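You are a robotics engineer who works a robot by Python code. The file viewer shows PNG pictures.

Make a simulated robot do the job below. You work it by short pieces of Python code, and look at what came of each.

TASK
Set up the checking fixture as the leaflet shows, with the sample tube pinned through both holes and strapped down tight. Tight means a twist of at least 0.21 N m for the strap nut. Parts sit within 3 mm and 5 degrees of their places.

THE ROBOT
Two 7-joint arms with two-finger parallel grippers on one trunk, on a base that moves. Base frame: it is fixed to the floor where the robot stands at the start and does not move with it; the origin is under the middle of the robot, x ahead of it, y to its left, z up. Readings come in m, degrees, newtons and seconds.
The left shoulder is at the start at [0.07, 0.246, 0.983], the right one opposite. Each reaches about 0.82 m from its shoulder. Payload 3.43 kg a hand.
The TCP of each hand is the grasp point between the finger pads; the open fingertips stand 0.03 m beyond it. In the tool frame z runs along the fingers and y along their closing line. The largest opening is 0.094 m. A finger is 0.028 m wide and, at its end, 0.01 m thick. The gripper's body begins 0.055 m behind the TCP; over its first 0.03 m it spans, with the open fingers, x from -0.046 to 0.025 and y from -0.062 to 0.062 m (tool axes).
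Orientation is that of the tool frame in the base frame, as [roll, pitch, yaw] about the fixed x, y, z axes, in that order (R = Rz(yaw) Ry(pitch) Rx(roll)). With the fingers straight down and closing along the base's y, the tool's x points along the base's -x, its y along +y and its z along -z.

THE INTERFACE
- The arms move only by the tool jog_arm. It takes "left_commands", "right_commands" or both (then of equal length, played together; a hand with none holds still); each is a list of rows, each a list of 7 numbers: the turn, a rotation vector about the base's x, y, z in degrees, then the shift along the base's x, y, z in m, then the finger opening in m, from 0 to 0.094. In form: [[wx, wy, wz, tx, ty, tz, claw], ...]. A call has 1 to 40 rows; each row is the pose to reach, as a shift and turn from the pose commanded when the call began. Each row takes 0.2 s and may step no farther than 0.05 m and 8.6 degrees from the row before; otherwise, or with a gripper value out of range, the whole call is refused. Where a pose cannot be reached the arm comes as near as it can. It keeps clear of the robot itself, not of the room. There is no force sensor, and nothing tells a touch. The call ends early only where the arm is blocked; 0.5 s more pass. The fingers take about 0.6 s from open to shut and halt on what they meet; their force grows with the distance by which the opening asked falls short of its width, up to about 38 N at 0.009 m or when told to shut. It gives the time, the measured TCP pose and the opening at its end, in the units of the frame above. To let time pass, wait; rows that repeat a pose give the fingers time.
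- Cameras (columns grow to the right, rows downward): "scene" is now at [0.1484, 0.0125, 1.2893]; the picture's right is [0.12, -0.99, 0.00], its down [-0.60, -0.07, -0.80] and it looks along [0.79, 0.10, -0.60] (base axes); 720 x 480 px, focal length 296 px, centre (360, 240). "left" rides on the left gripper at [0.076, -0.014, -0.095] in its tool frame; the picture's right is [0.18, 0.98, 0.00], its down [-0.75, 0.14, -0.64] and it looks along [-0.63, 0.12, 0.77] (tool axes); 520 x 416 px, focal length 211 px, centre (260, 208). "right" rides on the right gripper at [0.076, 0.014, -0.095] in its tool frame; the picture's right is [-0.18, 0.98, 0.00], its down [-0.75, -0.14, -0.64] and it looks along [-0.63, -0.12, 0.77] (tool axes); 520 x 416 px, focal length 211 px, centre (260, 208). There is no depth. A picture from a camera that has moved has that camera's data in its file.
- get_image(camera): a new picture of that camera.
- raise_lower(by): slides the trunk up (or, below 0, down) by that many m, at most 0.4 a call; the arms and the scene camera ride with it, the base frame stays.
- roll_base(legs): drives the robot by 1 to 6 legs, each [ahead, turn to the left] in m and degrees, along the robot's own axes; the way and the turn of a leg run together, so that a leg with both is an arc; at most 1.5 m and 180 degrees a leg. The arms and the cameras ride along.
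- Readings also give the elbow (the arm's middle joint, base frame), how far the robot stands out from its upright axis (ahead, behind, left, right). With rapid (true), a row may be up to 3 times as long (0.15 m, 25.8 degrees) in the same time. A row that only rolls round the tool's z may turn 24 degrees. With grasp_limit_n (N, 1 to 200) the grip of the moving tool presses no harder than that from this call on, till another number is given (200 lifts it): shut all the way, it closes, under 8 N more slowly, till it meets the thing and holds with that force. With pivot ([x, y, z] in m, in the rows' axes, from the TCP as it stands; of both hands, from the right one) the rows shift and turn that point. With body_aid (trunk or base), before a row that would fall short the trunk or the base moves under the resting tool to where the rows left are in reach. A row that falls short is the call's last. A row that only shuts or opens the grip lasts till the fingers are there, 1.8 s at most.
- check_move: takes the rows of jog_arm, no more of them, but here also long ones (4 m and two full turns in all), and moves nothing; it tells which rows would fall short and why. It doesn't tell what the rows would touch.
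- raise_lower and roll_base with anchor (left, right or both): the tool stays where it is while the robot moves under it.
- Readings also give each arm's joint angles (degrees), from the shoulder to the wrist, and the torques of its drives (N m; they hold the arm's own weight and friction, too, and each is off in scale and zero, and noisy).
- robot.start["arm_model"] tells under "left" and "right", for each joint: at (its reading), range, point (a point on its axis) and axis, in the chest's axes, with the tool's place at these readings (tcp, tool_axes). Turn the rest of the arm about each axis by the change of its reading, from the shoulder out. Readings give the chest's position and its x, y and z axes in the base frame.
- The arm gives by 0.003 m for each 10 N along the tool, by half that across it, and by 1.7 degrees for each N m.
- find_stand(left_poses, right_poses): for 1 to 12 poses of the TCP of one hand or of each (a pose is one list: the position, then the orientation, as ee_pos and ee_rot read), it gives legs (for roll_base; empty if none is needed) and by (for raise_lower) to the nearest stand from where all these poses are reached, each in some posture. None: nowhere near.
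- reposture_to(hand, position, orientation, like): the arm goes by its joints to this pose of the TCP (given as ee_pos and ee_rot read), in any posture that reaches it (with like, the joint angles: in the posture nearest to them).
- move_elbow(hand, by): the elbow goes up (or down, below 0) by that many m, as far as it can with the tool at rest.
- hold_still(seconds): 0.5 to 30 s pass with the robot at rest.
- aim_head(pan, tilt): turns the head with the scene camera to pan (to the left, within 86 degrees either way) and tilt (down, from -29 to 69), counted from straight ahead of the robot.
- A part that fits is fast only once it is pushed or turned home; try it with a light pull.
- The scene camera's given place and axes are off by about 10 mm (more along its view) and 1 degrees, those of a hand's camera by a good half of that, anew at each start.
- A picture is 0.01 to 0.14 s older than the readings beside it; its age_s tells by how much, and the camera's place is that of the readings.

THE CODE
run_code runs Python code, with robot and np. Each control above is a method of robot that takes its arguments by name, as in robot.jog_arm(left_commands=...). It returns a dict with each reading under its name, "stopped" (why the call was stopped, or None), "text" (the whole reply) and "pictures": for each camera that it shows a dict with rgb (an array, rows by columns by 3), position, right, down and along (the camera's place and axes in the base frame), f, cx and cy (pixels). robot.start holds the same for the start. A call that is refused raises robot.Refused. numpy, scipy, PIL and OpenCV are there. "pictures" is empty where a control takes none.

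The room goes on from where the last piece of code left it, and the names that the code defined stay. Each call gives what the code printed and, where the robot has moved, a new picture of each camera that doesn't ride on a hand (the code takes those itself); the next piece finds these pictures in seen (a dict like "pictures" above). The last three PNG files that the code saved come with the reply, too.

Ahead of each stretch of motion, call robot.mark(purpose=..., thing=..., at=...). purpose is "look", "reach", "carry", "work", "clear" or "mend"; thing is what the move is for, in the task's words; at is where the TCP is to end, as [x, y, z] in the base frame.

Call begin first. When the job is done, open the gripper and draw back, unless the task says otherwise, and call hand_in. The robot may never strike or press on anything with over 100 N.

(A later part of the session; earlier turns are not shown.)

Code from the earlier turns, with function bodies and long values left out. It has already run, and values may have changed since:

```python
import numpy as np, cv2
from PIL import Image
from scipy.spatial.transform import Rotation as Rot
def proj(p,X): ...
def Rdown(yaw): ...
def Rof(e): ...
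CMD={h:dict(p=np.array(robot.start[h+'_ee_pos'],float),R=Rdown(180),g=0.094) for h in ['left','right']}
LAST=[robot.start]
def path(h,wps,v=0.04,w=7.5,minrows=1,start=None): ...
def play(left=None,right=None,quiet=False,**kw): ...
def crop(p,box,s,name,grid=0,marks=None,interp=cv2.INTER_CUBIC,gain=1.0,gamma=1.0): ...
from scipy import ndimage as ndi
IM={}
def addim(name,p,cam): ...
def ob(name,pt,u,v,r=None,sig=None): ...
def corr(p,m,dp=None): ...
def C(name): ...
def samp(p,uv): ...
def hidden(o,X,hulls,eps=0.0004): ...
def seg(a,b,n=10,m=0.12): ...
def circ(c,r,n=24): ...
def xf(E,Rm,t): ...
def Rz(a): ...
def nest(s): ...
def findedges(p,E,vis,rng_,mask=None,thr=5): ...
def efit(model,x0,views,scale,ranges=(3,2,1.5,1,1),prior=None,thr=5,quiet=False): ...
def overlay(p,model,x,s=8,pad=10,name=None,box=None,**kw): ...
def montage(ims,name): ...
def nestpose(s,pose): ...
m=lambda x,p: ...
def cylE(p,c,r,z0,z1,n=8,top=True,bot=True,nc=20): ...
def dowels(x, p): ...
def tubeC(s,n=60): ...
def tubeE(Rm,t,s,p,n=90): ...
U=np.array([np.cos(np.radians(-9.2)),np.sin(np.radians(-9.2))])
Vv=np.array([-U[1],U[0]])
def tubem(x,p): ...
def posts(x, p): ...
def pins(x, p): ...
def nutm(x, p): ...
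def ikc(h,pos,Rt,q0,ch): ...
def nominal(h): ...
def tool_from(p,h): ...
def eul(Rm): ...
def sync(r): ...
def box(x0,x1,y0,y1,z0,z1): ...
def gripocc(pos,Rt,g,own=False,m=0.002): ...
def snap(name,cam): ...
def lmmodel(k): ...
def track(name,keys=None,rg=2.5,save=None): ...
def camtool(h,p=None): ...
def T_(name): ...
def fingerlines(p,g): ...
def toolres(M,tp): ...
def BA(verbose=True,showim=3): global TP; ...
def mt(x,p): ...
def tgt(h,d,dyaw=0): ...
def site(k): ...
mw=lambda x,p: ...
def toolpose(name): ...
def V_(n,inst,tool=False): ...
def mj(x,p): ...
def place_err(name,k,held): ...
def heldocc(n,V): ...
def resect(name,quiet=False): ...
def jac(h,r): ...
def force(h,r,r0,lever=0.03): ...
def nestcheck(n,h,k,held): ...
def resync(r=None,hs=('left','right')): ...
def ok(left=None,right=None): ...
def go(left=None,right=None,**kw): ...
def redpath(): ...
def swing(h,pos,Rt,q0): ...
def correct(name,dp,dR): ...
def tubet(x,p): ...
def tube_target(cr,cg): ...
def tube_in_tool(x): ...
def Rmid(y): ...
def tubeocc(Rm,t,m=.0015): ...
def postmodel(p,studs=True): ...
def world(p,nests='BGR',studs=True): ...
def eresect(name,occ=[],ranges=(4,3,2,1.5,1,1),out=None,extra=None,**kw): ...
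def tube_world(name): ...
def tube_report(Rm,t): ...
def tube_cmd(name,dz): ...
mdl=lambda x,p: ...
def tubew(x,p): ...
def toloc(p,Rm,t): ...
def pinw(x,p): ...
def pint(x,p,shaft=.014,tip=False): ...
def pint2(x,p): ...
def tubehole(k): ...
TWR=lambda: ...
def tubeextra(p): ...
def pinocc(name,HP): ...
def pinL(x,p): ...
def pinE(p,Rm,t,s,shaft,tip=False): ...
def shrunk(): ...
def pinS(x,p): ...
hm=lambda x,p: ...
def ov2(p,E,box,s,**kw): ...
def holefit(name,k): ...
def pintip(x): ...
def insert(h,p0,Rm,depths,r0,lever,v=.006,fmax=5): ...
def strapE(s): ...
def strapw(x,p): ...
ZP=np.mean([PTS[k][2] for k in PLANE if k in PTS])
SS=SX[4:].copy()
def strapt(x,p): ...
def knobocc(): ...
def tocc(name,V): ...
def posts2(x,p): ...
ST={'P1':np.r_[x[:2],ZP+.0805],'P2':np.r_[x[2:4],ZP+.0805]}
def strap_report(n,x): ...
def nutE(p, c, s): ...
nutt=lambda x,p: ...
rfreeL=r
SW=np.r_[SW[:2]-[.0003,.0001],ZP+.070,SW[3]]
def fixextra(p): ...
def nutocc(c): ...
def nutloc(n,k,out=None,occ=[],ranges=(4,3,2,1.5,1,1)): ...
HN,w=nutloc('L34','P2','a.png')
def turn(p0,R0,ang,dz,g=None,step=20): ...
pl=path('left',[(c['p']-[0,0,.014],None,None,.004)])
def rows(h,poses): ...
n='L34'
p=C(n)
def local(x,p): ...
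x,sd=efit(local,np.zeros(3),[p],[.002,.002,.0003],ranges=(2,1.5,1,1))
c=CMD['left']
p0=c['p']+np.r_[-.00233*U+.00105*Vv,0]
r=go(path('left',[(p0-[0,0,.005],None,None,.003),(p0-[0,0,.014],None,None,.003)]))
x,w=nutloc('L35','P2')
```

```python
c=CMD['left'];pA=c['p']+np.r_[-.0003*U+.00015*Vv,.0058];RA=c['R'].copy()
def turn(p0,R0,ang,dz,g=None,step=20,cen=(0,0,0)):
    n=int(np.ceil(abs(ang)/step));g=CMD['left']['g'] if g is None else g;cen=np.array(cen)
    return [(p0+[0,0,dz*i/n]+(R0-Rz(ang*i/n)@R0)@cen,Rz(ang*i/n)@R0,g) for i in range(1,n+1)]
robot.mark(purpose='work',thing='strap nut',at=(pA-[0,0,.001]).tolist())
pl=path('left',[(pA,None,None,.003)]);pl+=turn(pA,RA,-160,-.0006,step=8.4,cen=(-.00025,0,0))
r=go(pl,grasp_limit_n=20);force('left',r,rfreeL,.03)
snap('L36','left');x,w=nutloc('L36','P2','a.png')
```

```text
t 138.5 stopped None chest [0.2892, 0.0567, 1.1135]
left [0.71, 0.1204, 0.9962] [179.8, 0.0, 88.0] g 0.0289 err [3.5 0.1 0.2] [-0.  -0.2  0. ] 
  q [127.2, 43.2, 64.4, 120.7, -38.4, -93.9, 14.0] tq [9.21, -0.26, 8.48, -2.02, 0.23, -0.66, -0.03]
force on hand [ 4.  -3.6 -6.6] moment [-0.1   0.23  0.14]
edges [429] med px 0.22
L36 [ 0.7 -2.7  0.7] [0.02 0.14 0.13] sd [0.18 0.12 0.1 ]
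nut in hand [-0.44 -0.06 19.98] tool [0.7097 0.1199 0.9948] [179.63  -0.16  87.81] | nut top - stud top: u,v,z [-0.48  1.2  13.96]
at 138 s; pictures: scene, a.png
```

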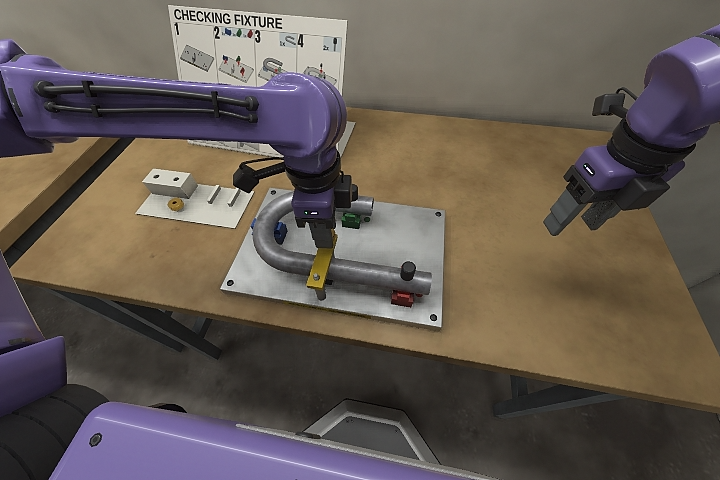

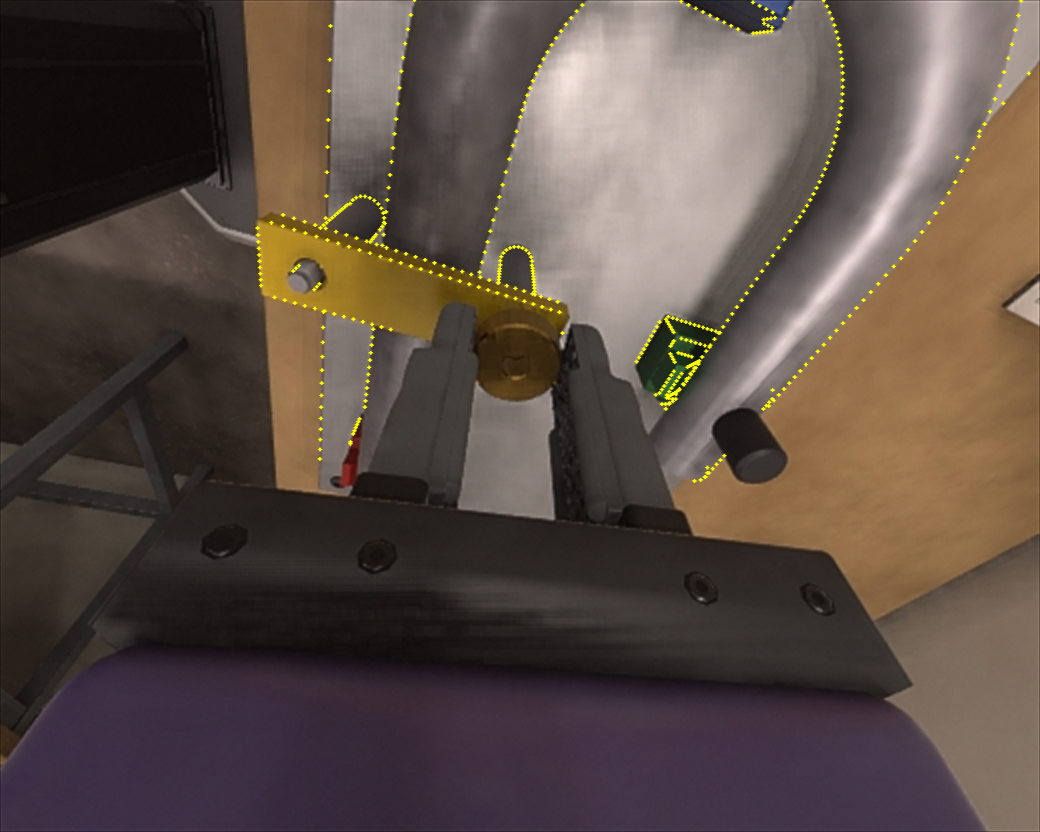

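```python
montage([overlay(T_(n),nutt,xx,s=10,box=(228,145,290,208),gamma=.6) for n,xx in [('L35',np.array([-.00025,-.00007,.02129])),('L36',x)]]+[crop(T_('L36'),(228,145,290,208),10,None,gamma=.6)],'a.png')
def side(r):
    J=jac('left',r);Jp=J[:3]+np.cross(J[3:].T,[0,0,-.03]).T;t=np.array(r['left_joint torques'])-[0,0,0,0,-.03,.04,0]
    print('tau5,6,7',t[4:].round(2),'J5',Jp[:,4].round(3),'J6',Jp[:,5].round(3),'F along J6',(-t[5]*Jp[:,5]/(Jp[:,5]@Jp[:,5])).round(1))
    return t
side(r);print([l for l in r['text'].split('\n') if 'allow' in l])
```

```text
tau5,6,7 [ 0.26 -0.7  -0.03] J5 [-0.211 -0.045 -0.001] J6 [-0.053 -0.183 -0.001] F along J6 [-1.  -3.5 -0. ]
["left joints allow a turn about the tool's z of: [230.0, -220.0]"]
at 138 s; pictures: a.png
```

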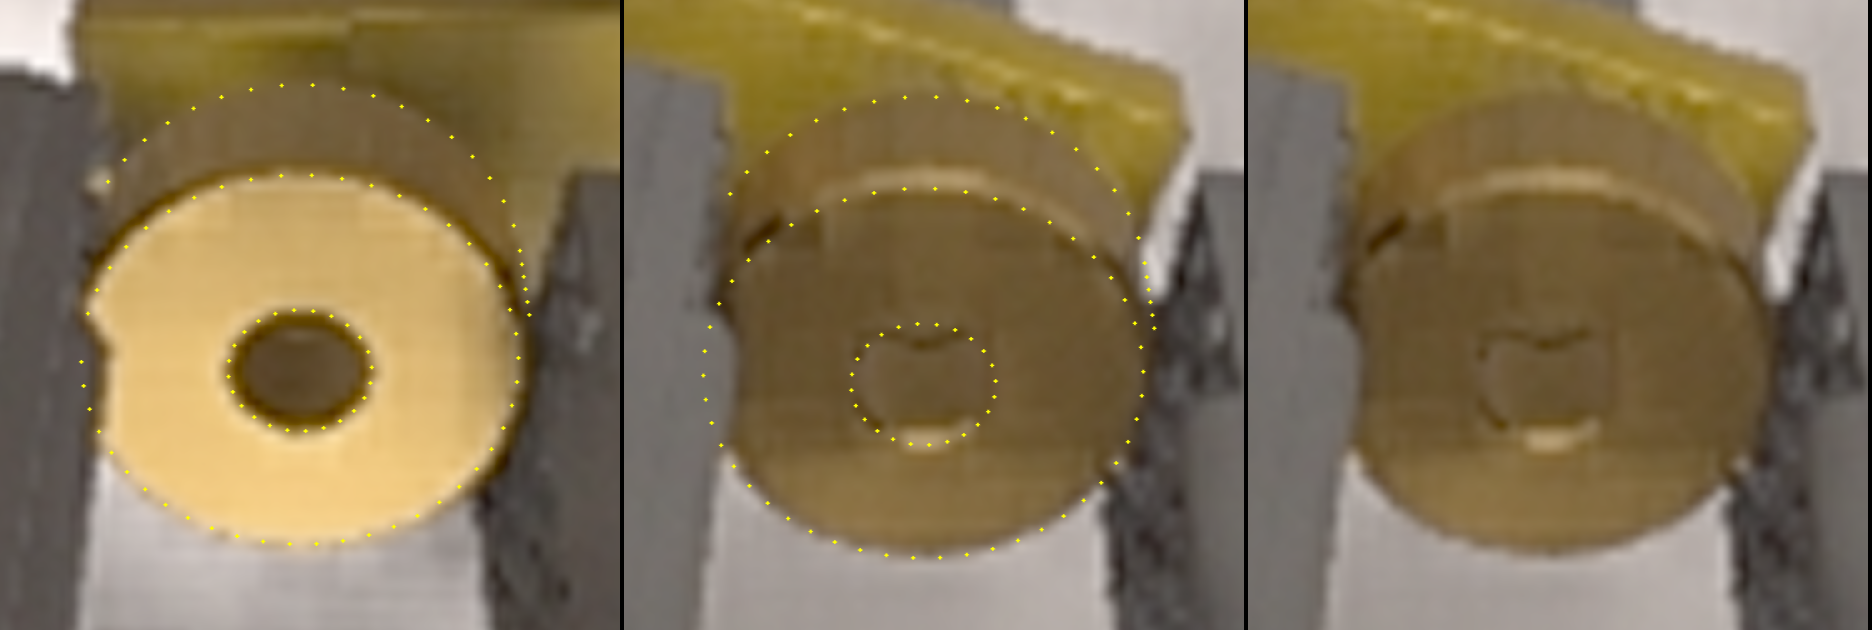

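```python
def side(r):
    J=jac('left',r);Jp=J[:3]+np.cross(J[3:].T,[0,0,-.03]).T;t=np.array(r['left_joint torques'])-[0,0,0,0,-.03,.04,0]
    A=Jp[:2,4:6].T;F=np.linalg.solve(A.T@A+np.eye(2)*1e-3,A.T@-t[4:6])
    print('tau7 %.2f side force'%t[6],F.round(1),'J5z %.3f'%Jp[2,4]);return F
def stroke(ang,dz,shift=(0,0),step=16,**kw):
    c=CMD['left'];pl=turn(c['p'],c['R'],ang,dz,step=step)
    pl=[(p+np.r_[shift,0]*min(1,(i+1)/3),Rr,g) for i,(p,Rr,g) in enumerate(pl)]
    r=go(pl,**kw);F=side(r);return r,F
robot.mark(purpose='work',thing='strap nut',at=(CMD['left']['p']-[0,0,.0015]).tolist())
try: r,F=stroke(-180,-.0018,(.0003,-.0008))
except robot.Refused as e:
    print(e);r,F=stroke(-180,-.0018,(.0003,-.0008),step=8.4)
snap('L37','left');x,w=nutloc('L37','P2','a.png');print([l for l in r['text'].split('\n') if 'allow' in l])
```

```text
t 141.3 stopped None chest [0.2898, 0.0569, 1.1108]
left [0.7106, 0.1185, 0.9961] [-179.7, -0.1, -92.1] g 0.0289 err [ 3.8 -1.   1.9] [-0.1 -0.3 -0.1] 
  q [94.1, 46.7, 98.9, 120.5, -39.7, -122.0, -146.4] tq [8.76, -0.22, 8.16, -0.74, 0.26, -0.41, -0.07]
tau7 -0.07 side force [ 1.7 -3.9] J5z -0.001
edges [453] med px 0.20
L37 [ 0.1 -0.5  1.1] [ 0.02 -0.1   0.23] sd [0.15 0.14 0.11]
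nut in hand [ 0.16 -0.13 19.39] tool [0.71   0.118  0.9945] [-179.72   -0.21  -92.35] | nut top - stud top: u,v,z [ 0.24 -0.41 14.31]
["left joints allow a turn about the tool's z of: [50.0, -360.0]"]
at 141 s; pictures: scene, a.png
```

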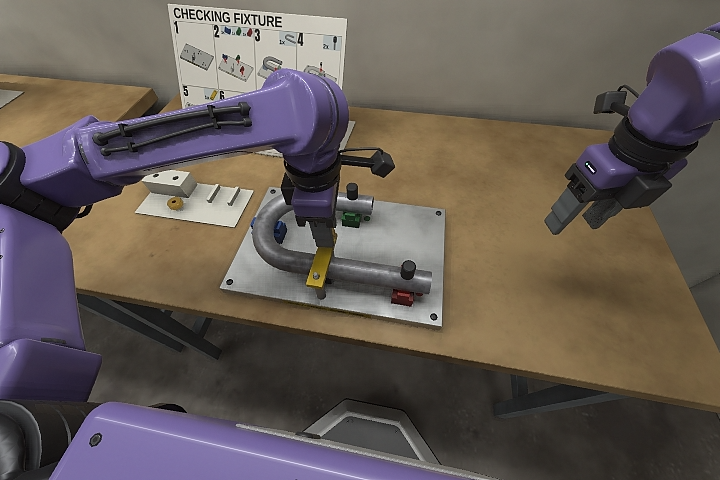

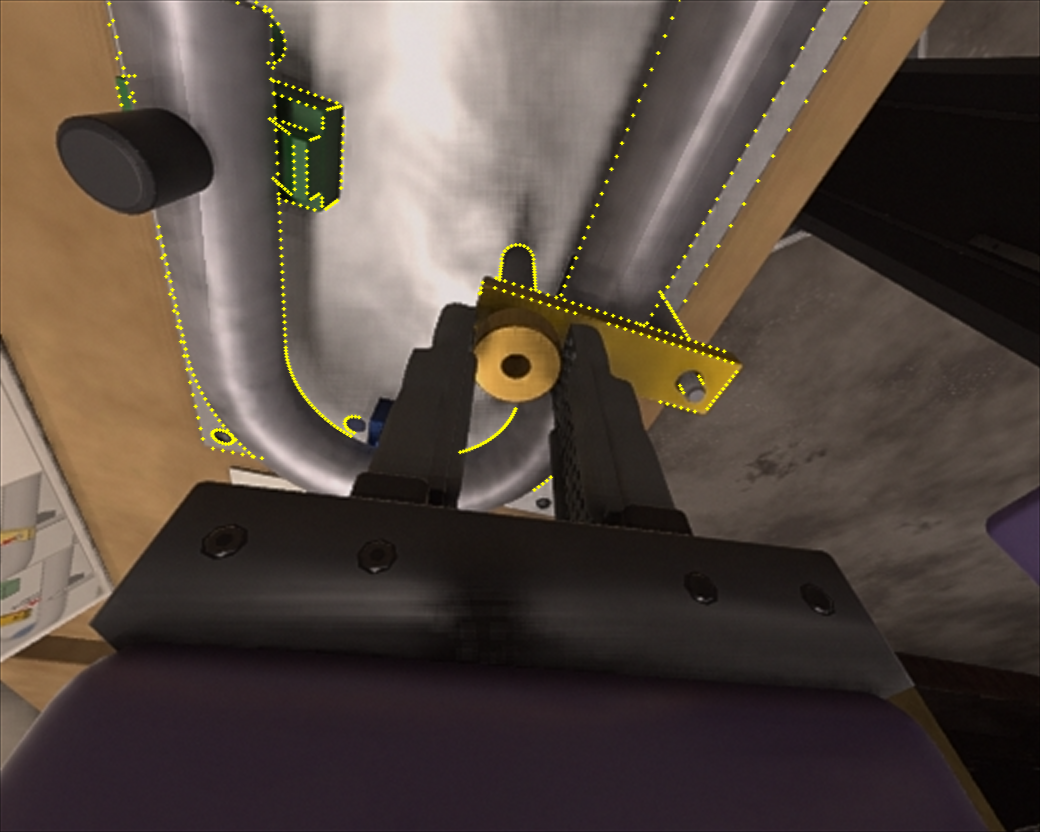

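```python
rA=r;c=CMD['left'];pB=c['p'].copy()
robot.mark(purpose='work',thing='strap nut',at=pB.tolist())
r=go(path('left',[(pB+[.0002,-.0005,.004],None,None,.002)]));force('left',r,rA);side(r)
snap('L38','left');x,w=nutloc('L38','P2')
```

```text
t 142.1 stopped None chest [0.2899, 0.0569, 1.1106]
left [0.7106, 0.1185, 0.9961] [-179.8, -0.1, -92.1] g 0.0289 err [ 3.6 -0.5 -2.1] [-0.1 -0.2 -0.1] 
  q [94.3, 46.6, 98.7, 120.5, -39.5, -122.1, -146.3] tq [11.95, -0.43, 11.84, -0.84, 0.23, -0.05, 0.06]
force on hand [-0.1  2.2 -9.9] moment [ 0.    0.03 -0.07]
tau7 0.06 side force [ 1.3 -1.5] J5z -0.001
edges [459] med px 0.20
L38 [ 0.3 -0.4  1.1] [ 0.04 -0.14  0.2 ] sd [0.15 0.15 0.11]
nut in hand [ 0.16 -0.13 19.39] tool [0.7099 0.1181 0.9945] [-179.73   -0.19  -92.31] | nut top - stud top: u,v,z [ 0.17 -0.38 14.24]
at 142 s; pictures: scene
```

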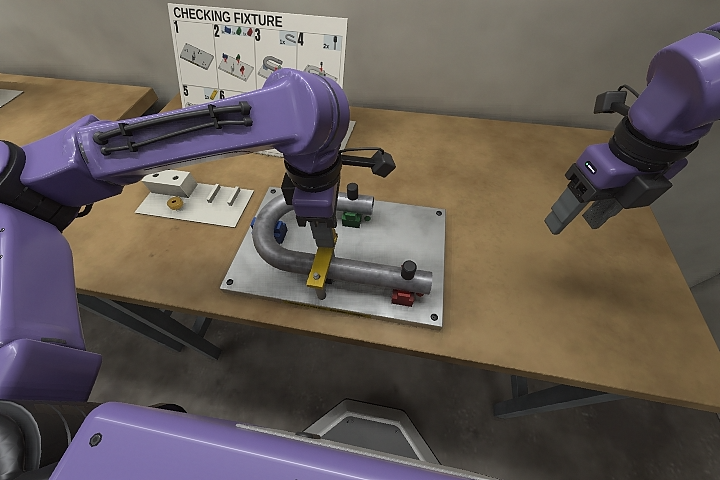

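```python
def rewind(p1,ang,gopen=.042,step=22):
    c=CMD['left'];R0=c['R'];pl=[(p1,R0,0.0)] if np.linalg.norm(p1-c['p'])>.001 else []
    pl+=[(p1,R0,gopen)]*2+turn(p1,R0,ang,0,g=gopen,step=step);Re=pl[-1][1]
    pl+=[(p1,Re,gopen),(p1,Re,0.0),(p1,Re,0.0)];return pl
def cycle(p1,back,fwd,pitch,limit=20,step=18):
    r=go(rewind(p1,back),quiet=True,grasp_limit_n=limit)
    print('regrip g',r['left_grip_width'],'q',r['left_joint angles'],end=' ');side(r);assert .026<r['left_grip_width']<.032
    return stroke(-fwd,-pitch*fwd/360,step=step)
pN=np.array([.7069,.1194,pB[2]+.0021]);print(pN,CMD['left']['p'])
robot.mark(purpose='work',thing='strap nut',at=(pN-[0,0,.00125]).tolist())
r,F=cycle(pN,360,360,.00125)
snap('L39','left');x,w=nutloc('L39','P2')
```

```text
[0.7069 0.1194 0.9963] [0.707  0.119  0.9982]
regrip g 0.0289 q [160.2, 15.2, 29.6, 120.5, -12.6, -61.2, 157.0] tau7 0.02 side force [ 2.4 -0.5] J5z -0.001
t 152.6 stopped None chest [0.29, 0.0568, 1.1134]
left [0.7094, 0.1194, 0.9968] [-179.8, -0.2, -92.0] g 0.0289 err [2.5 0.  1.7] [-0.2 -0.2  0. ] 
  q [91.1, 46.6, 101.3, 120.7, -40.1, -123.9, -145.1] tq [9.35, -0.06, 9.25, -0.45, 0.22, 0.24, -0.05]
tau7 -0.05 side force [1.1 0.5] J5z -0.001
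edges [456] med px 0.20
L39 [ 1.1 -1.1  0.6] [ 0.02 -0.1   0.17] sd [0.16 0.13 0.11]
nut in hand [ 0.6  -0.14 20.4 ] tool [0.71   0.1186 0.9942] [-179.83   -0.27  -92.24] | nut top - stud top: u,v,z [ 0.19 -0.36 12.98]
at 153 s; pictures: scene
```

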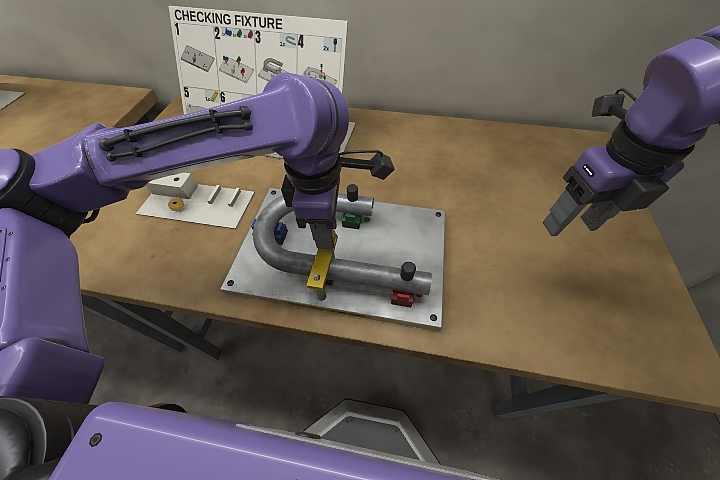

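```python
for i in range(3):
    pN=CMD['left']['p']+[.0001 if i==0 else 0,0,0]
    robot.mark(purpose='work',thing='strap nut',at=(pN-[0,0,.00125]).tolist())
    r,F=cycle(pN,360,360,.00125)
    n='L4%d'%i;snap(n,'left');x,w=nutloc(n,'P2')
    if abs(r['left_joint torques'][6])>.16 or r['stopped']: break
crop(IM[n],(200,110,390,215),8,'a.png',gamma=.8);
```

```text
regrip g 0.0289 q [159.2, 16.2, 30.1, 120.4, -13.7, -61.6, 158.0] tau7 -0.05 side force [1.5 0.1] J5z 0.000
t 162.9 stopped None chest [0.2898, 0.0583, 1.1127]
left [0.7104, 0.119, 0.9938] [179.9, 0.1, -92.0] g 0.0289 err [ 3.4 -0.4 -0. ] [0.1 0.1 0. ] 
  q [91.4, 46.4, 101.0, 120.5, -39.8, -124.0, -145.0] tq [10.99, -0.15, 9.84, -0.69, 0.07, -0.15, -0.03]
tau7 -0.03 side force [ 0.6 -1.6] J5z -0.000
edges [455] med px 0.20
L40 [0.1 0.1 0.3] [-0.   -0.08  0.11] sd [0.15 0.12 0.1 ]
nut in hand [ 0.46 -0.09 20.22] tool [0.7101 0.1183 0.9927] [-179.87   -0.07  -92.25] | nut top - stud top: u,v,z [ 0.21 -0.37 11.61]
regrip g 0.0289 q [159.0, 16.4, 30.5, 120.6, -14.6, -61.5, 158.8] tau7 0.04 side force [ 2.4 -0.3] J5z -0.000
t 173.1 stopped None chest [0.2898, 0.058, 1.1087]
left [0.7099, 0.1198, 0.9921] [-179.7, -0.1, -91.9] g 0.0289 err [ 2.9  0.4 -0.5] [-0.1 -0.3  0.1] 
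  q [93.7, 46.6, 99.0, 120.6, -39.8, -122.4, -145.8] tq [9.6, -0.67, 10.27, -0.47, 0.37, 0.2, -0.06]
tau7 -0.06 side force [ 1.8 -0.3] J5z -0.001
edges [456] med px 0.20
L41 [-0.3  0.2  1.4] [-0.01 -0.07  0.18] sd [0.16 0.12 0.11]
nut in hand [ 0.54 -0.12 20.13] tool [0.71   0.1184 0.9914] [-179.75   -0.05  -92.06] | nut top - stud top: u,v,z [ 0.22 -0.33 10.42]
regrip g 0.0289 q [158.3, 17.1, 30.8, 120.6, -15.8, -61.7, 159.7] tau7 -0.02 side force [0.1 0.4] J5z -0.001
t 183.3 stopped None chest [0.2902, 0.0567, 1.1138]
left [0.7103, 0.1192, 0.9901] [-179.9, 0.2, -92.0] g 0.0289 err [ 3.3 -0.2 -1.2] [ 0.2 -0.1 -0. ] 
  q [91.0, 46.4, 100.5, 120.7, -40.7, -123.6, -145.1] tq [9.86, -0.22, 10.67, -0.41, 0.45, 0.34, -0.04]
tau7 -0.04 side force [2.1 0.4] J5z -0.000
edges [447] med px 0.19
L42 [0.1 0.5 0.7] [-0.02 -0.03  0.23] sd [0.13 0.13 0.09]
nut in hand [ 0.8  -0.08 20.1 ] tool [0.7101 0.1188 0.9898] [-179.92    0.17  -92.2 ] | nut top - stud top: u,v,z [ 0.16 -0.19  8.86]
at 183 s; pictures: scene, a.png
```

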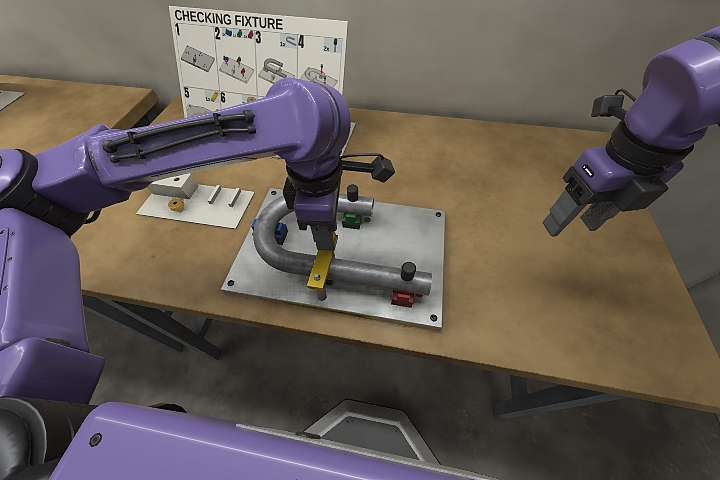

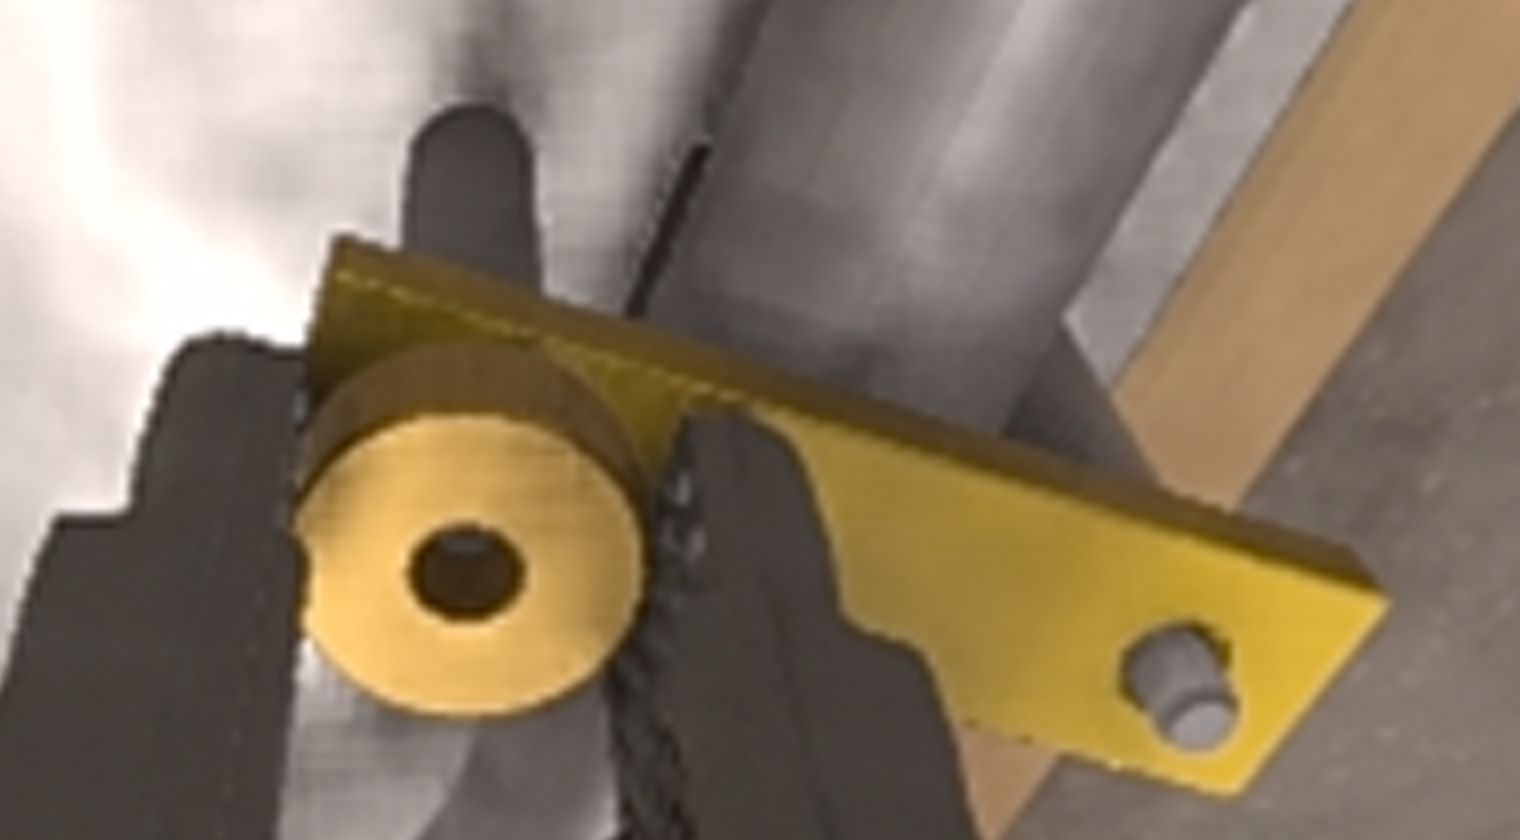

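```python
def tighten(segs,pitch=.00128,thr=.15):
    tot=0
    for a in segs:
        c=CMD['left'];r=go(turn(c['p'],c['R'],-a,-pitch*a/360,step=15),quiet=True);tot+=a
        e=np.degrees(Rot.from_matrix(Rof(r['left_ee_rot'])@CMD['left']['R'].T).as_rotvec())[2]
        print(tot,'yaw lag %.1f'%e,'z err %.1f'%((r['left_ee_pos'][2]-CMD['left']['p'][2])*1e3),'g',r['left_grip_width'],r['stopped'],end=' ');side(r)
        if abs(r['left_joint torques'][6])>thr or r['stopped']: return r,tot,True
    return r,tot,False
pN=CMD['left']['p']+[.0001,0,-.0003]
robot.mark(purpose='work',thing='strap nut',at=(pN-[0,0,.00125]).tolist())
r=go(rewind(pN,360),quiet=True,grasp_limit_n=20);side(r)
r,tot,tight=tighten([180,90,90])
snap('L43','left');x,w=nutloc('L43','P2')
```

```text
tau7 0.01 side force [ 0.3 -0.1] J5z 0.000
180 yaw lag 0.2 z err -0.7 g 0.0288 None tau7 -0.13 side force [ 0.4 -1.5] J5z -0.000
270 yaw lag 0.3 z err 0.1 g 0.0291 None tau7 -0.11 side force [ 0.7 -1.9] J5z 0.000
360 yaw lag 0.2 z err 0.0 g 0.0292 None tau7 -0.07 side force [ 0.6 -1.8] J5z -0.000
edges [443] med px 0.20
L43 [-0.5 -0.5  0.7] [ 0.02 -0.07  0.07] sd [0.17 0.13 0.11]
nut in hand [ 1.08 -0.08 19.12] tool [0.71   0.119  0.9888] [-179.89   -0.03  -91.91] | nut top - stud top: u,v,z [ 0.13 -0.28  8.86]
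at 196 s; pictures: scene
```

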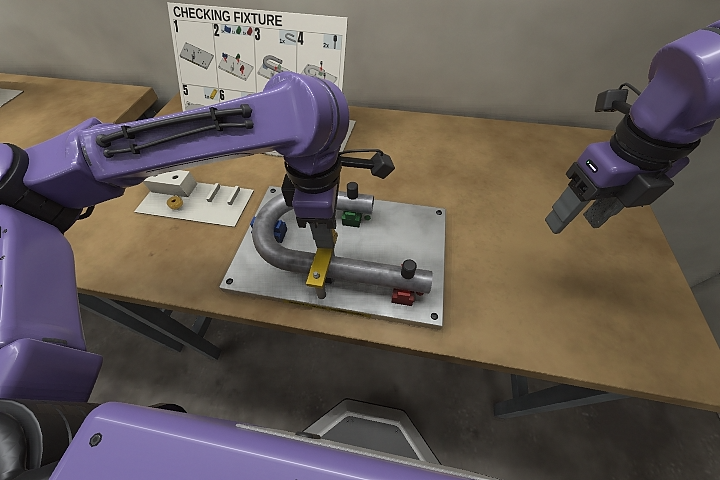

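```python
def nudge(a,n=1,**kw):
    c=CMD['left'];r=play(turn(c['p'],c['R'],-a,0,step=abs(a)/n+1e-9),quiet=True,**kw)
    e=np.degrees(Rot.from_matrix(Rof(r['left_ee_rot'])@CMD['left']['R'].T).as_rotvec())[2]
    print('t',r['clock'],'turn',a,'yaw',r['left_ee_rot'][2],'lag %.2f'%e,'q7',r['left_joint angles'][6],'g',r['left_grip_width'],r['stopped'],end=' ');side(r);return r
robot.mark(purpose='work',thing='strap nut',at=CMD['left']['p'].tolist())
r=nudge(0.6,grasp_limit_n=32)
for a in (0.8,1.5,3):
    if abs(r['left_joint torques'][6])>.33: break
    r=nudge(a)
```

```text
t 196.2 turn 0.6 yaw -92.3 lag 0.30 q7 -146.4 g 0.0288 None tau7 -0.14 side force [ 0.4 -1.2] J5z -0.000
t 196.7 turn 0.8 yaw -92.8 lag 0.60 q7 -146.9 g 0.0288 None tau7 -0.17 side force [ 0.2 -1.9] J5z -0.000
t 197.1 turn 1.5 yaw -94.5 lag 0.40 q7 -148.4 g 0.0288 None tau7 -0.12 side force [ 0.2 -2.1] J5z -0.000
t 197.7 turn 3 yaw -97.6 lag 0.30 q7 -151.2 g 0.0287 None tau7 -0.08 side force [ 2.1 -0.5] J5z -0.000
at 198 s; pictures: scene
```

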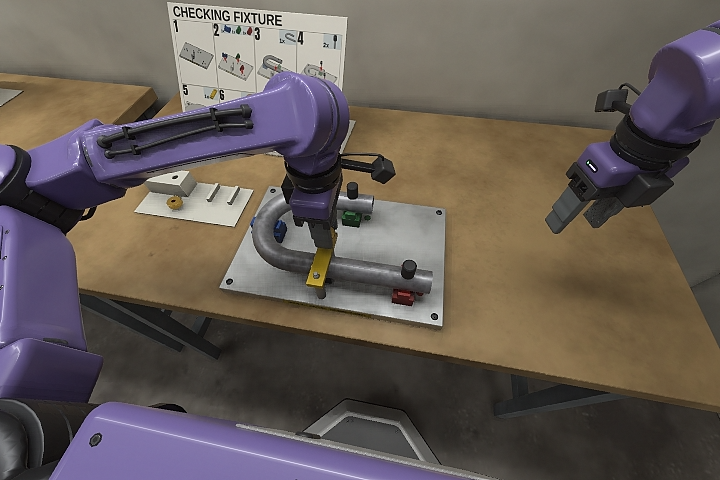

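```python
snap('L44','left')
fr=[robot.get_image(camera='left')['pictures']['left']['rgb'].astype(float) for i in range(6)];print('frame diff',np.abs(fr[0]-fr[1]).mean())
def enh(rgb,box=(234,149,284,204),s=11):
    p={'rgb':rgb};o=crop(p,box,s,None).astype(float);g=o.mean(2);hp=g-cv2.GaussianBlur(g,(0,0),14)
    return np.repeat(np.clip(128+hp*14,0,255)[...,None],3,2).astype(np.uint8),o.astype(np.uint8)
ims=[enh(IM[n]['rgb']) for n in ['L42','L43','L44']]
Image.fromarray(np.vstack([np.hstack([i[0] for i in ims]),np.hstack([i[1] for i in ims])])).save('a.png')
x,w=nutloc('L44','P2')
```

```text
frame diff 9.897591531065089
edges [417] med px 0.19
L44 [-0.9 -0.2  0.3] [0.13 0.22 0.17] sd [0.28 0.14 0.13]
nut in hand [ 1.04 -0.08 19.1 ] tool [0.7105 0.1188 0.9893] [179.84  -0.09 -97.69] | nut top - stud top: u,v,z [ 0.46 -0.42  9.31]
at 198 s; pictures: a.png
```

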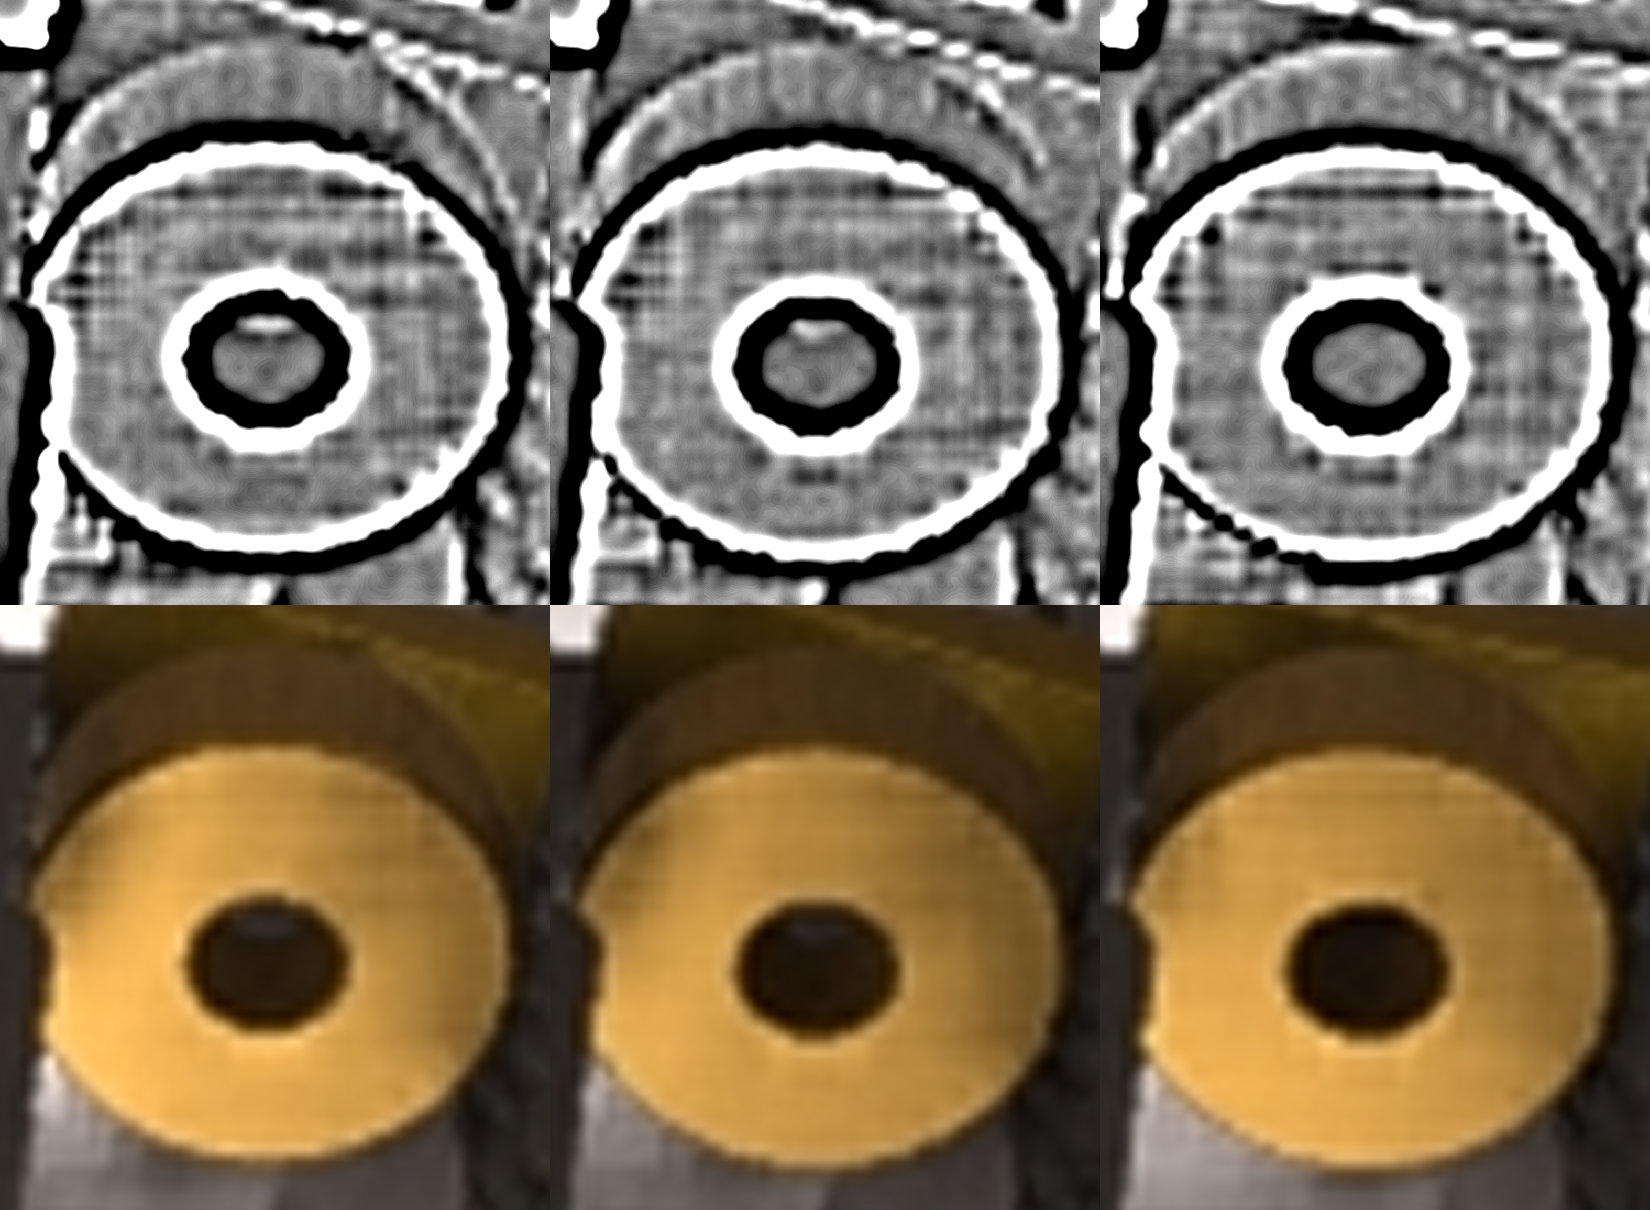

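```python
for i in range(4):
    r=robot.hold_still(seconds=0.5);LAST[0]=r
    print(r['clock'],r['left_ee_rot'],r['left_ee_pos'],r['left_joint angles'][6],r['left_grip_width'],r['left_joint torques'])
print(eul(CMD['left']['R']))
```

```text
198.2 [-179.9, 0.1, -97.6] [0.7108, 0.1195, 0.9892] -151.3 0.0287 [9.69, -0.58, 9.86, -0.13, 0.4, 0.41, -0.08]
198.7 [-179.9, 0.1, -97.6] [0.7108, 0.1195, 0.9892] -151.3 0.0287 [10.01, -0.82, 9.97, -0.05, 0.45, 0.38, -0.05]
199.2 [-179.9, 0.1, -97.7] [0.7108, 0.1195, 0.9892] -151.3 0.0287 [9.93, -0.58, 9.96, -0.53, 0.6, 0.43, -0.08]
199.8 [-179.9, 0.1, -97.7] [0.7108, 0.1195, 0.9892] -151.3 0.0287 [9.82, -0.55, 9.94, -0.11, 0.42, 0.45, -0.05]
[-180.     0.   -97.9]
at 200 s; pictures: scene
```

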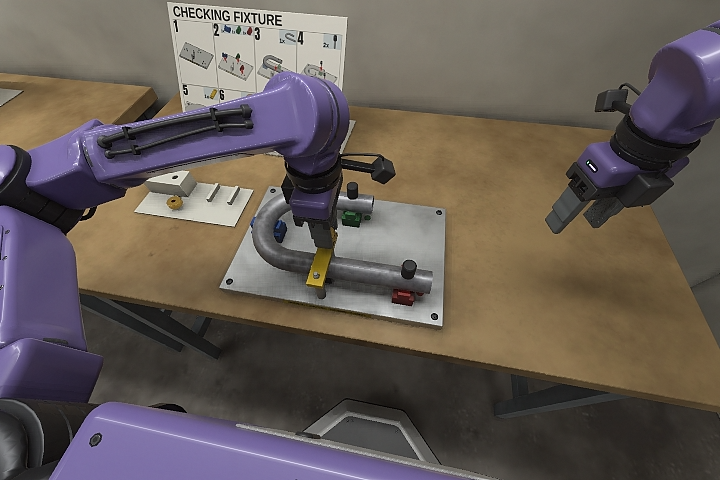

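```python
import matplotlib;matplotlib.use('Agg');import matplotlib.pyplot as plt
```

```text
Traceback (most recent call last):
  File "code85", line 2, in <module>
    import matplotlib;matplotlib.use('Agg');import matplotlib.pyplot as plt
    ^^^^^^^^^^^^^^^^^
ModuleNotFoundError: No module named 'matplotlib'
at 200 s; pictures: none, as the robot has not moved
```

```python
PH=np.arange(-70,70.1,.5)
def unwrap(rgb,c,zs=np.arange(.0025,.0091,.0005)):
    p=camtool('left');p['rgb']=rgb;p['f32']=rgb.astype(np.float32);a=np.radians(PH)
    X=np.stack([np.c_[c[0]+.015*np.cos(a),c[1]+.015*np.sin(a),np.full(len(a),c[2]+z)] for z in zs])
    uv=proj(p,X);g=rgb.astype(float).mean(2)
    return ndi.map_coordinates(g,[uv[...,1]-.5,uv[...,0]-.5],order=3)
def prof(rgb,c):
    u=unwrap(rgb,c).mean(0);s=ndi.gaussian_filter1d(u,12);return (u-s)/s
def avg(n=12): 
    F=[robot.get_image(camera='left')['pictures']['left']['rgb'].astype(float) for i in range(n)];return F
F=avg();print([round(f.mean(),1) for f in F]);A44=np.mean(F,0)
def plot(curves,name,sc=1500):
    o=np.full((110*len(curves),1130,3),255,np.uint8)
    for i,(lab,y) in enumerate(curves):
        cv2.polylines(o,[np.c_[(PH+70)*8,110*i+55-y*sc].astype(np.int32)],False,(0,0,200),1,cv2.LINE_AA);cv2.putText(o,lab,(5,110*i+15),0,.5,(0,0,0),1)
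    for x in range(0,1130,80): o[:,x]=200
    Image.fromarray(o).save(name)
c4=np.array([.0010,-.0001,.0191])
cur=[('L41',prof(IM['L41']['rgb'],[.00054,-.0001,.0201])),('L42',prof(IM['L42']['rgb'],[.0008,-.0001,.0201])),('L43',prof(IM['L43']['rgb'],c4)),('L44',prof(IM['L44']['rgb'],c4)),('avg a',prof(np.mean(F[:6],0),c4)),('avg b',prof(np.mean(F[6:],0),c4)),('L36',prof(IM['L36']['rgb'],[-.0004,-.0001,.020]))]
plot(cur,'a.png')
w_=np.hanning(len(PH))
for lab,y in cur:
    per=np.arange(4,20,.1);z=np.array([np.sum(y*w_*np.exp(2j*np.pi*PH/T)) for T in per])/w_.sum()*2;k=abs(z).argmax();print(lab,per[k].round(1),abs(z[k]).round(4),np.degrees(np.angle(z[k])).round())
```

```text
[np.float64(87.3), np.float64(82.3), np.float64(81.5), np.float64(87.2), np.float64(81.2), np.float64(87.3), np.float64(89.5), np.float64(79.6), np.float64(78.8), np.float64(86.3), np.float64(89.5), np.float64(83.5)]
L41 14.1 0.0207 47.0
L42 14.0 0.0172 50.0
L43 13.6 0.0233 -47.0
L44 13.1 0.022 166.0
avg a 13.7 0.0252 136.0
avg b 13.7 0.0253 136.0
L36 12.4 0.0211 -57.0
at 200 s; pictures: a.png
```

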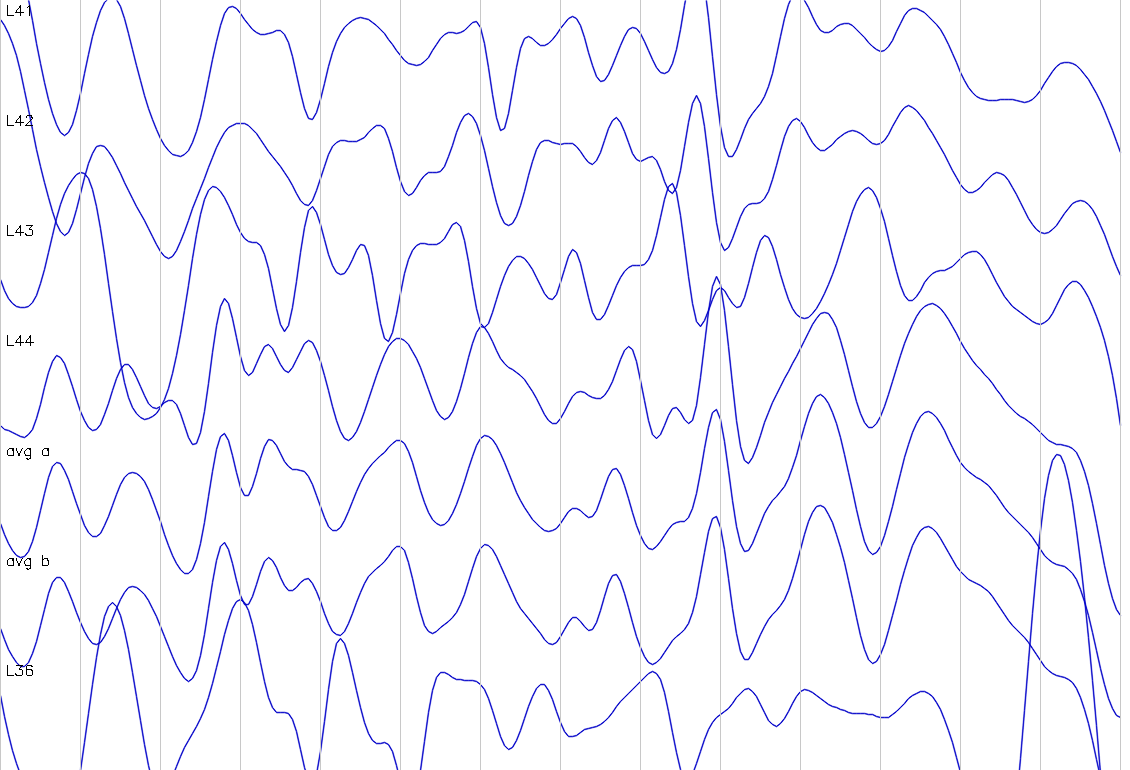

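```python
def retighten(a,n):
    c=CMD['left'];p1=c['p'].copy();pl=rewind(p1,a,gopen=.038,step=13)+[None];pl[-1]=pl[-2]
    pl+=turn(p1,pl[-1][1],-a,0,g=0.0,step=a/n+1e-9)
    r=go(pl,quiet=True,grasp_limit_n=200);print(r['clock'],r['left_ee_rot'],eul(CMD['left']['R'])[2].round(1),r['left_grip_width'],r['stopped'],end=' ');side(r);return r
robot.mark(purpose='work',thing='strap nut',at=CMD['left']['p'].tolist())
r=retighten(26,7)
snap('L45','left');x,w=nutloc('L45','P2');A45=np.mean(avg(8),0)
def shift(a,b):
    m=(PH>-45)&(PH<50);sh=np.arange(-15,15.1,.25)
    cc=[np.corrcoef(a[m],np.interp(PH[m]+s,PH,b))[0,1] for s in sh];k=int(np.argmax(cc));print('pattern shift %.2f deg, corr %.2f, corr at 0 %.2f'%(sh[k],cc[k],cc[len(sh)//2]))
a,b=prof(A44,c4),prof(A45,x);shift(a,b);plot([('before',a),('after',b)],'a.png',900)
shift(cur[0][1],cur[1][1]);shift(cur[1][1],cur[2][1]);shift(cur[2][1],a)
```

```text
203.9 [-180.0, 0.1, -97.3] -97.9 0.0286 None tau7 -0.25 side force [-0.1 -2.8] J5z -0.001
edges [421] med px 0.20
L45 [-0.8 -0.   1. ] [0.   0.02 0.19] sd [0.18 0.11 0.1 ]
nut in hand [ 0.87 -0.12 18.36] tool [0.7104 0.1185 0.9884] [179.89   0.02 -97.45] | nut top - stud top: u,v,z [ 0.38 -0.53  9.22]
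pattern shift 0.75 deg, corr 0.88, corr at 0 0.83
pattern shift -0.25 deg, corr 0.86, corr at 0 0.86
pattern shift -3.25 deg, corr 0.59, corr at 0 -0.08
pattern shift 6.50 deg, corr 0.62, corr at 0 -0.40
at 204 s; pictures: scene, a.png
```

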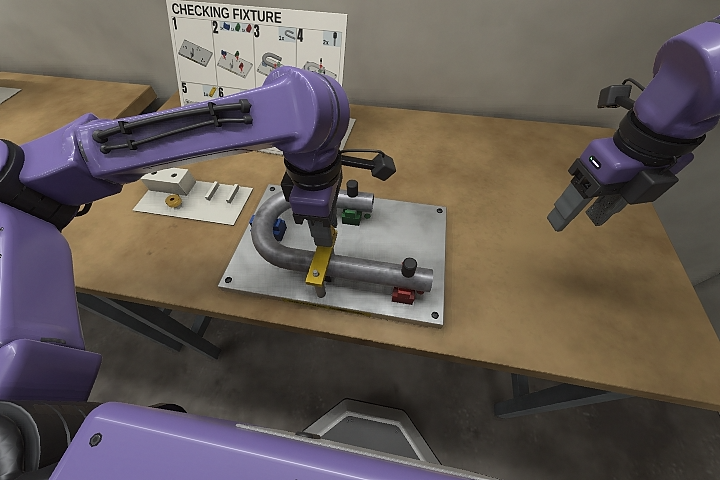

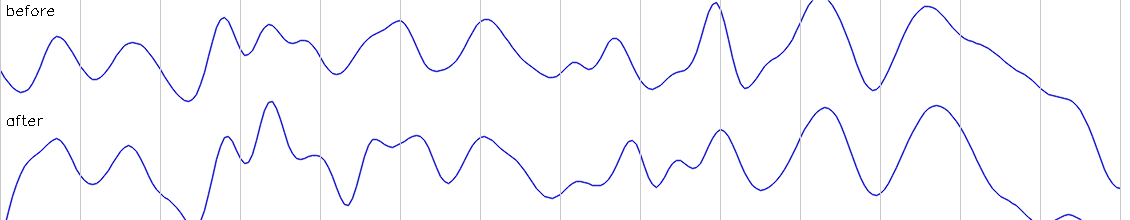

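```python
r=retighten(19,8)
snap('L46','left');x2,w=nutloc('L46','P2');A46=np.mean(avg(8),0)
b2=prof(A46,x2);shift(b,b2);plot([('before',b),('after',b2)],'a.png',900)
```

```text
208.3 [180.0, 0.0, -97.2] -97.9 0.0286 None tau7 -0.25 side force [ 0.3 -2.8] J5z -0.000
edges [429] med px 0.20
L46 [-1.2 -0.7  0.8] [0.02 0.05 0.2 ] sd [0.24 0.13 0.12]
nut in hand [ 0.72 -0.09 18.72] tool [0.7103 0.1184 0.9888] [179.88  -0.21 -97.33] | nut top - stud top: u,v,z [ 0.35 -0.55  9.19]
pattern shift 0.50 deg, corr 0.90, corr at 0 0.87
at 208 s; pictures: scene, a.png
```

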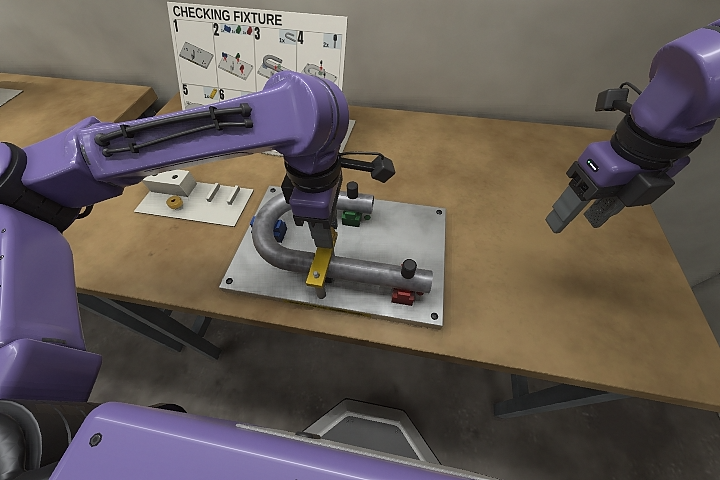

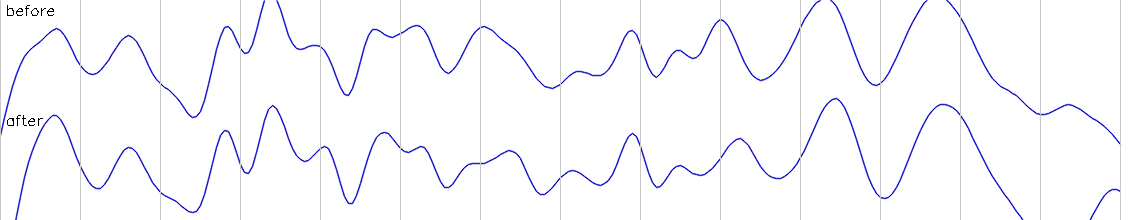

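```python
for i in range(4):
    r=robot.hold_still(seconds=0.5);LAST[0]=r
    print(r['clock'],r['left_ee_rot'],r['left_ee_pos'],r['left_joint angles'][6],r['left_grip_width'],r['left_joint torques'])
```

```text
208.8 [-180.0, -0.1, -97.4] [0.7095, 0.1195, 0.9901] -152.0 0.0286 [10.28, -0.5, 10.42, -0.7, -0.08, -0.25, -0.18]
209.3 [-180.0, -0.2, -97.5] [0.7095, 0.1195, 0.9901] -152.1 0.0286 [10.35, -0.31, 10.53, -0.69, -0.12, -0.29, -0.06]
209.8 [-180.0, -0.1, -97.5] [0.7095, 0.1195, 0.9901] -152.1 0.0286 [10.31, -0.01, 10.53, -0.94, -0.09, -0.15, -0.11]
210.3 [-180.0, -0.1, -97.6] [0.7095, 0.1195, 0.9901] -152.2 0.0286 [10.45, -0.28, 10.58, -1.26, -0.01, -0.21, -0.12]
at 210 s; pictures: scene
```

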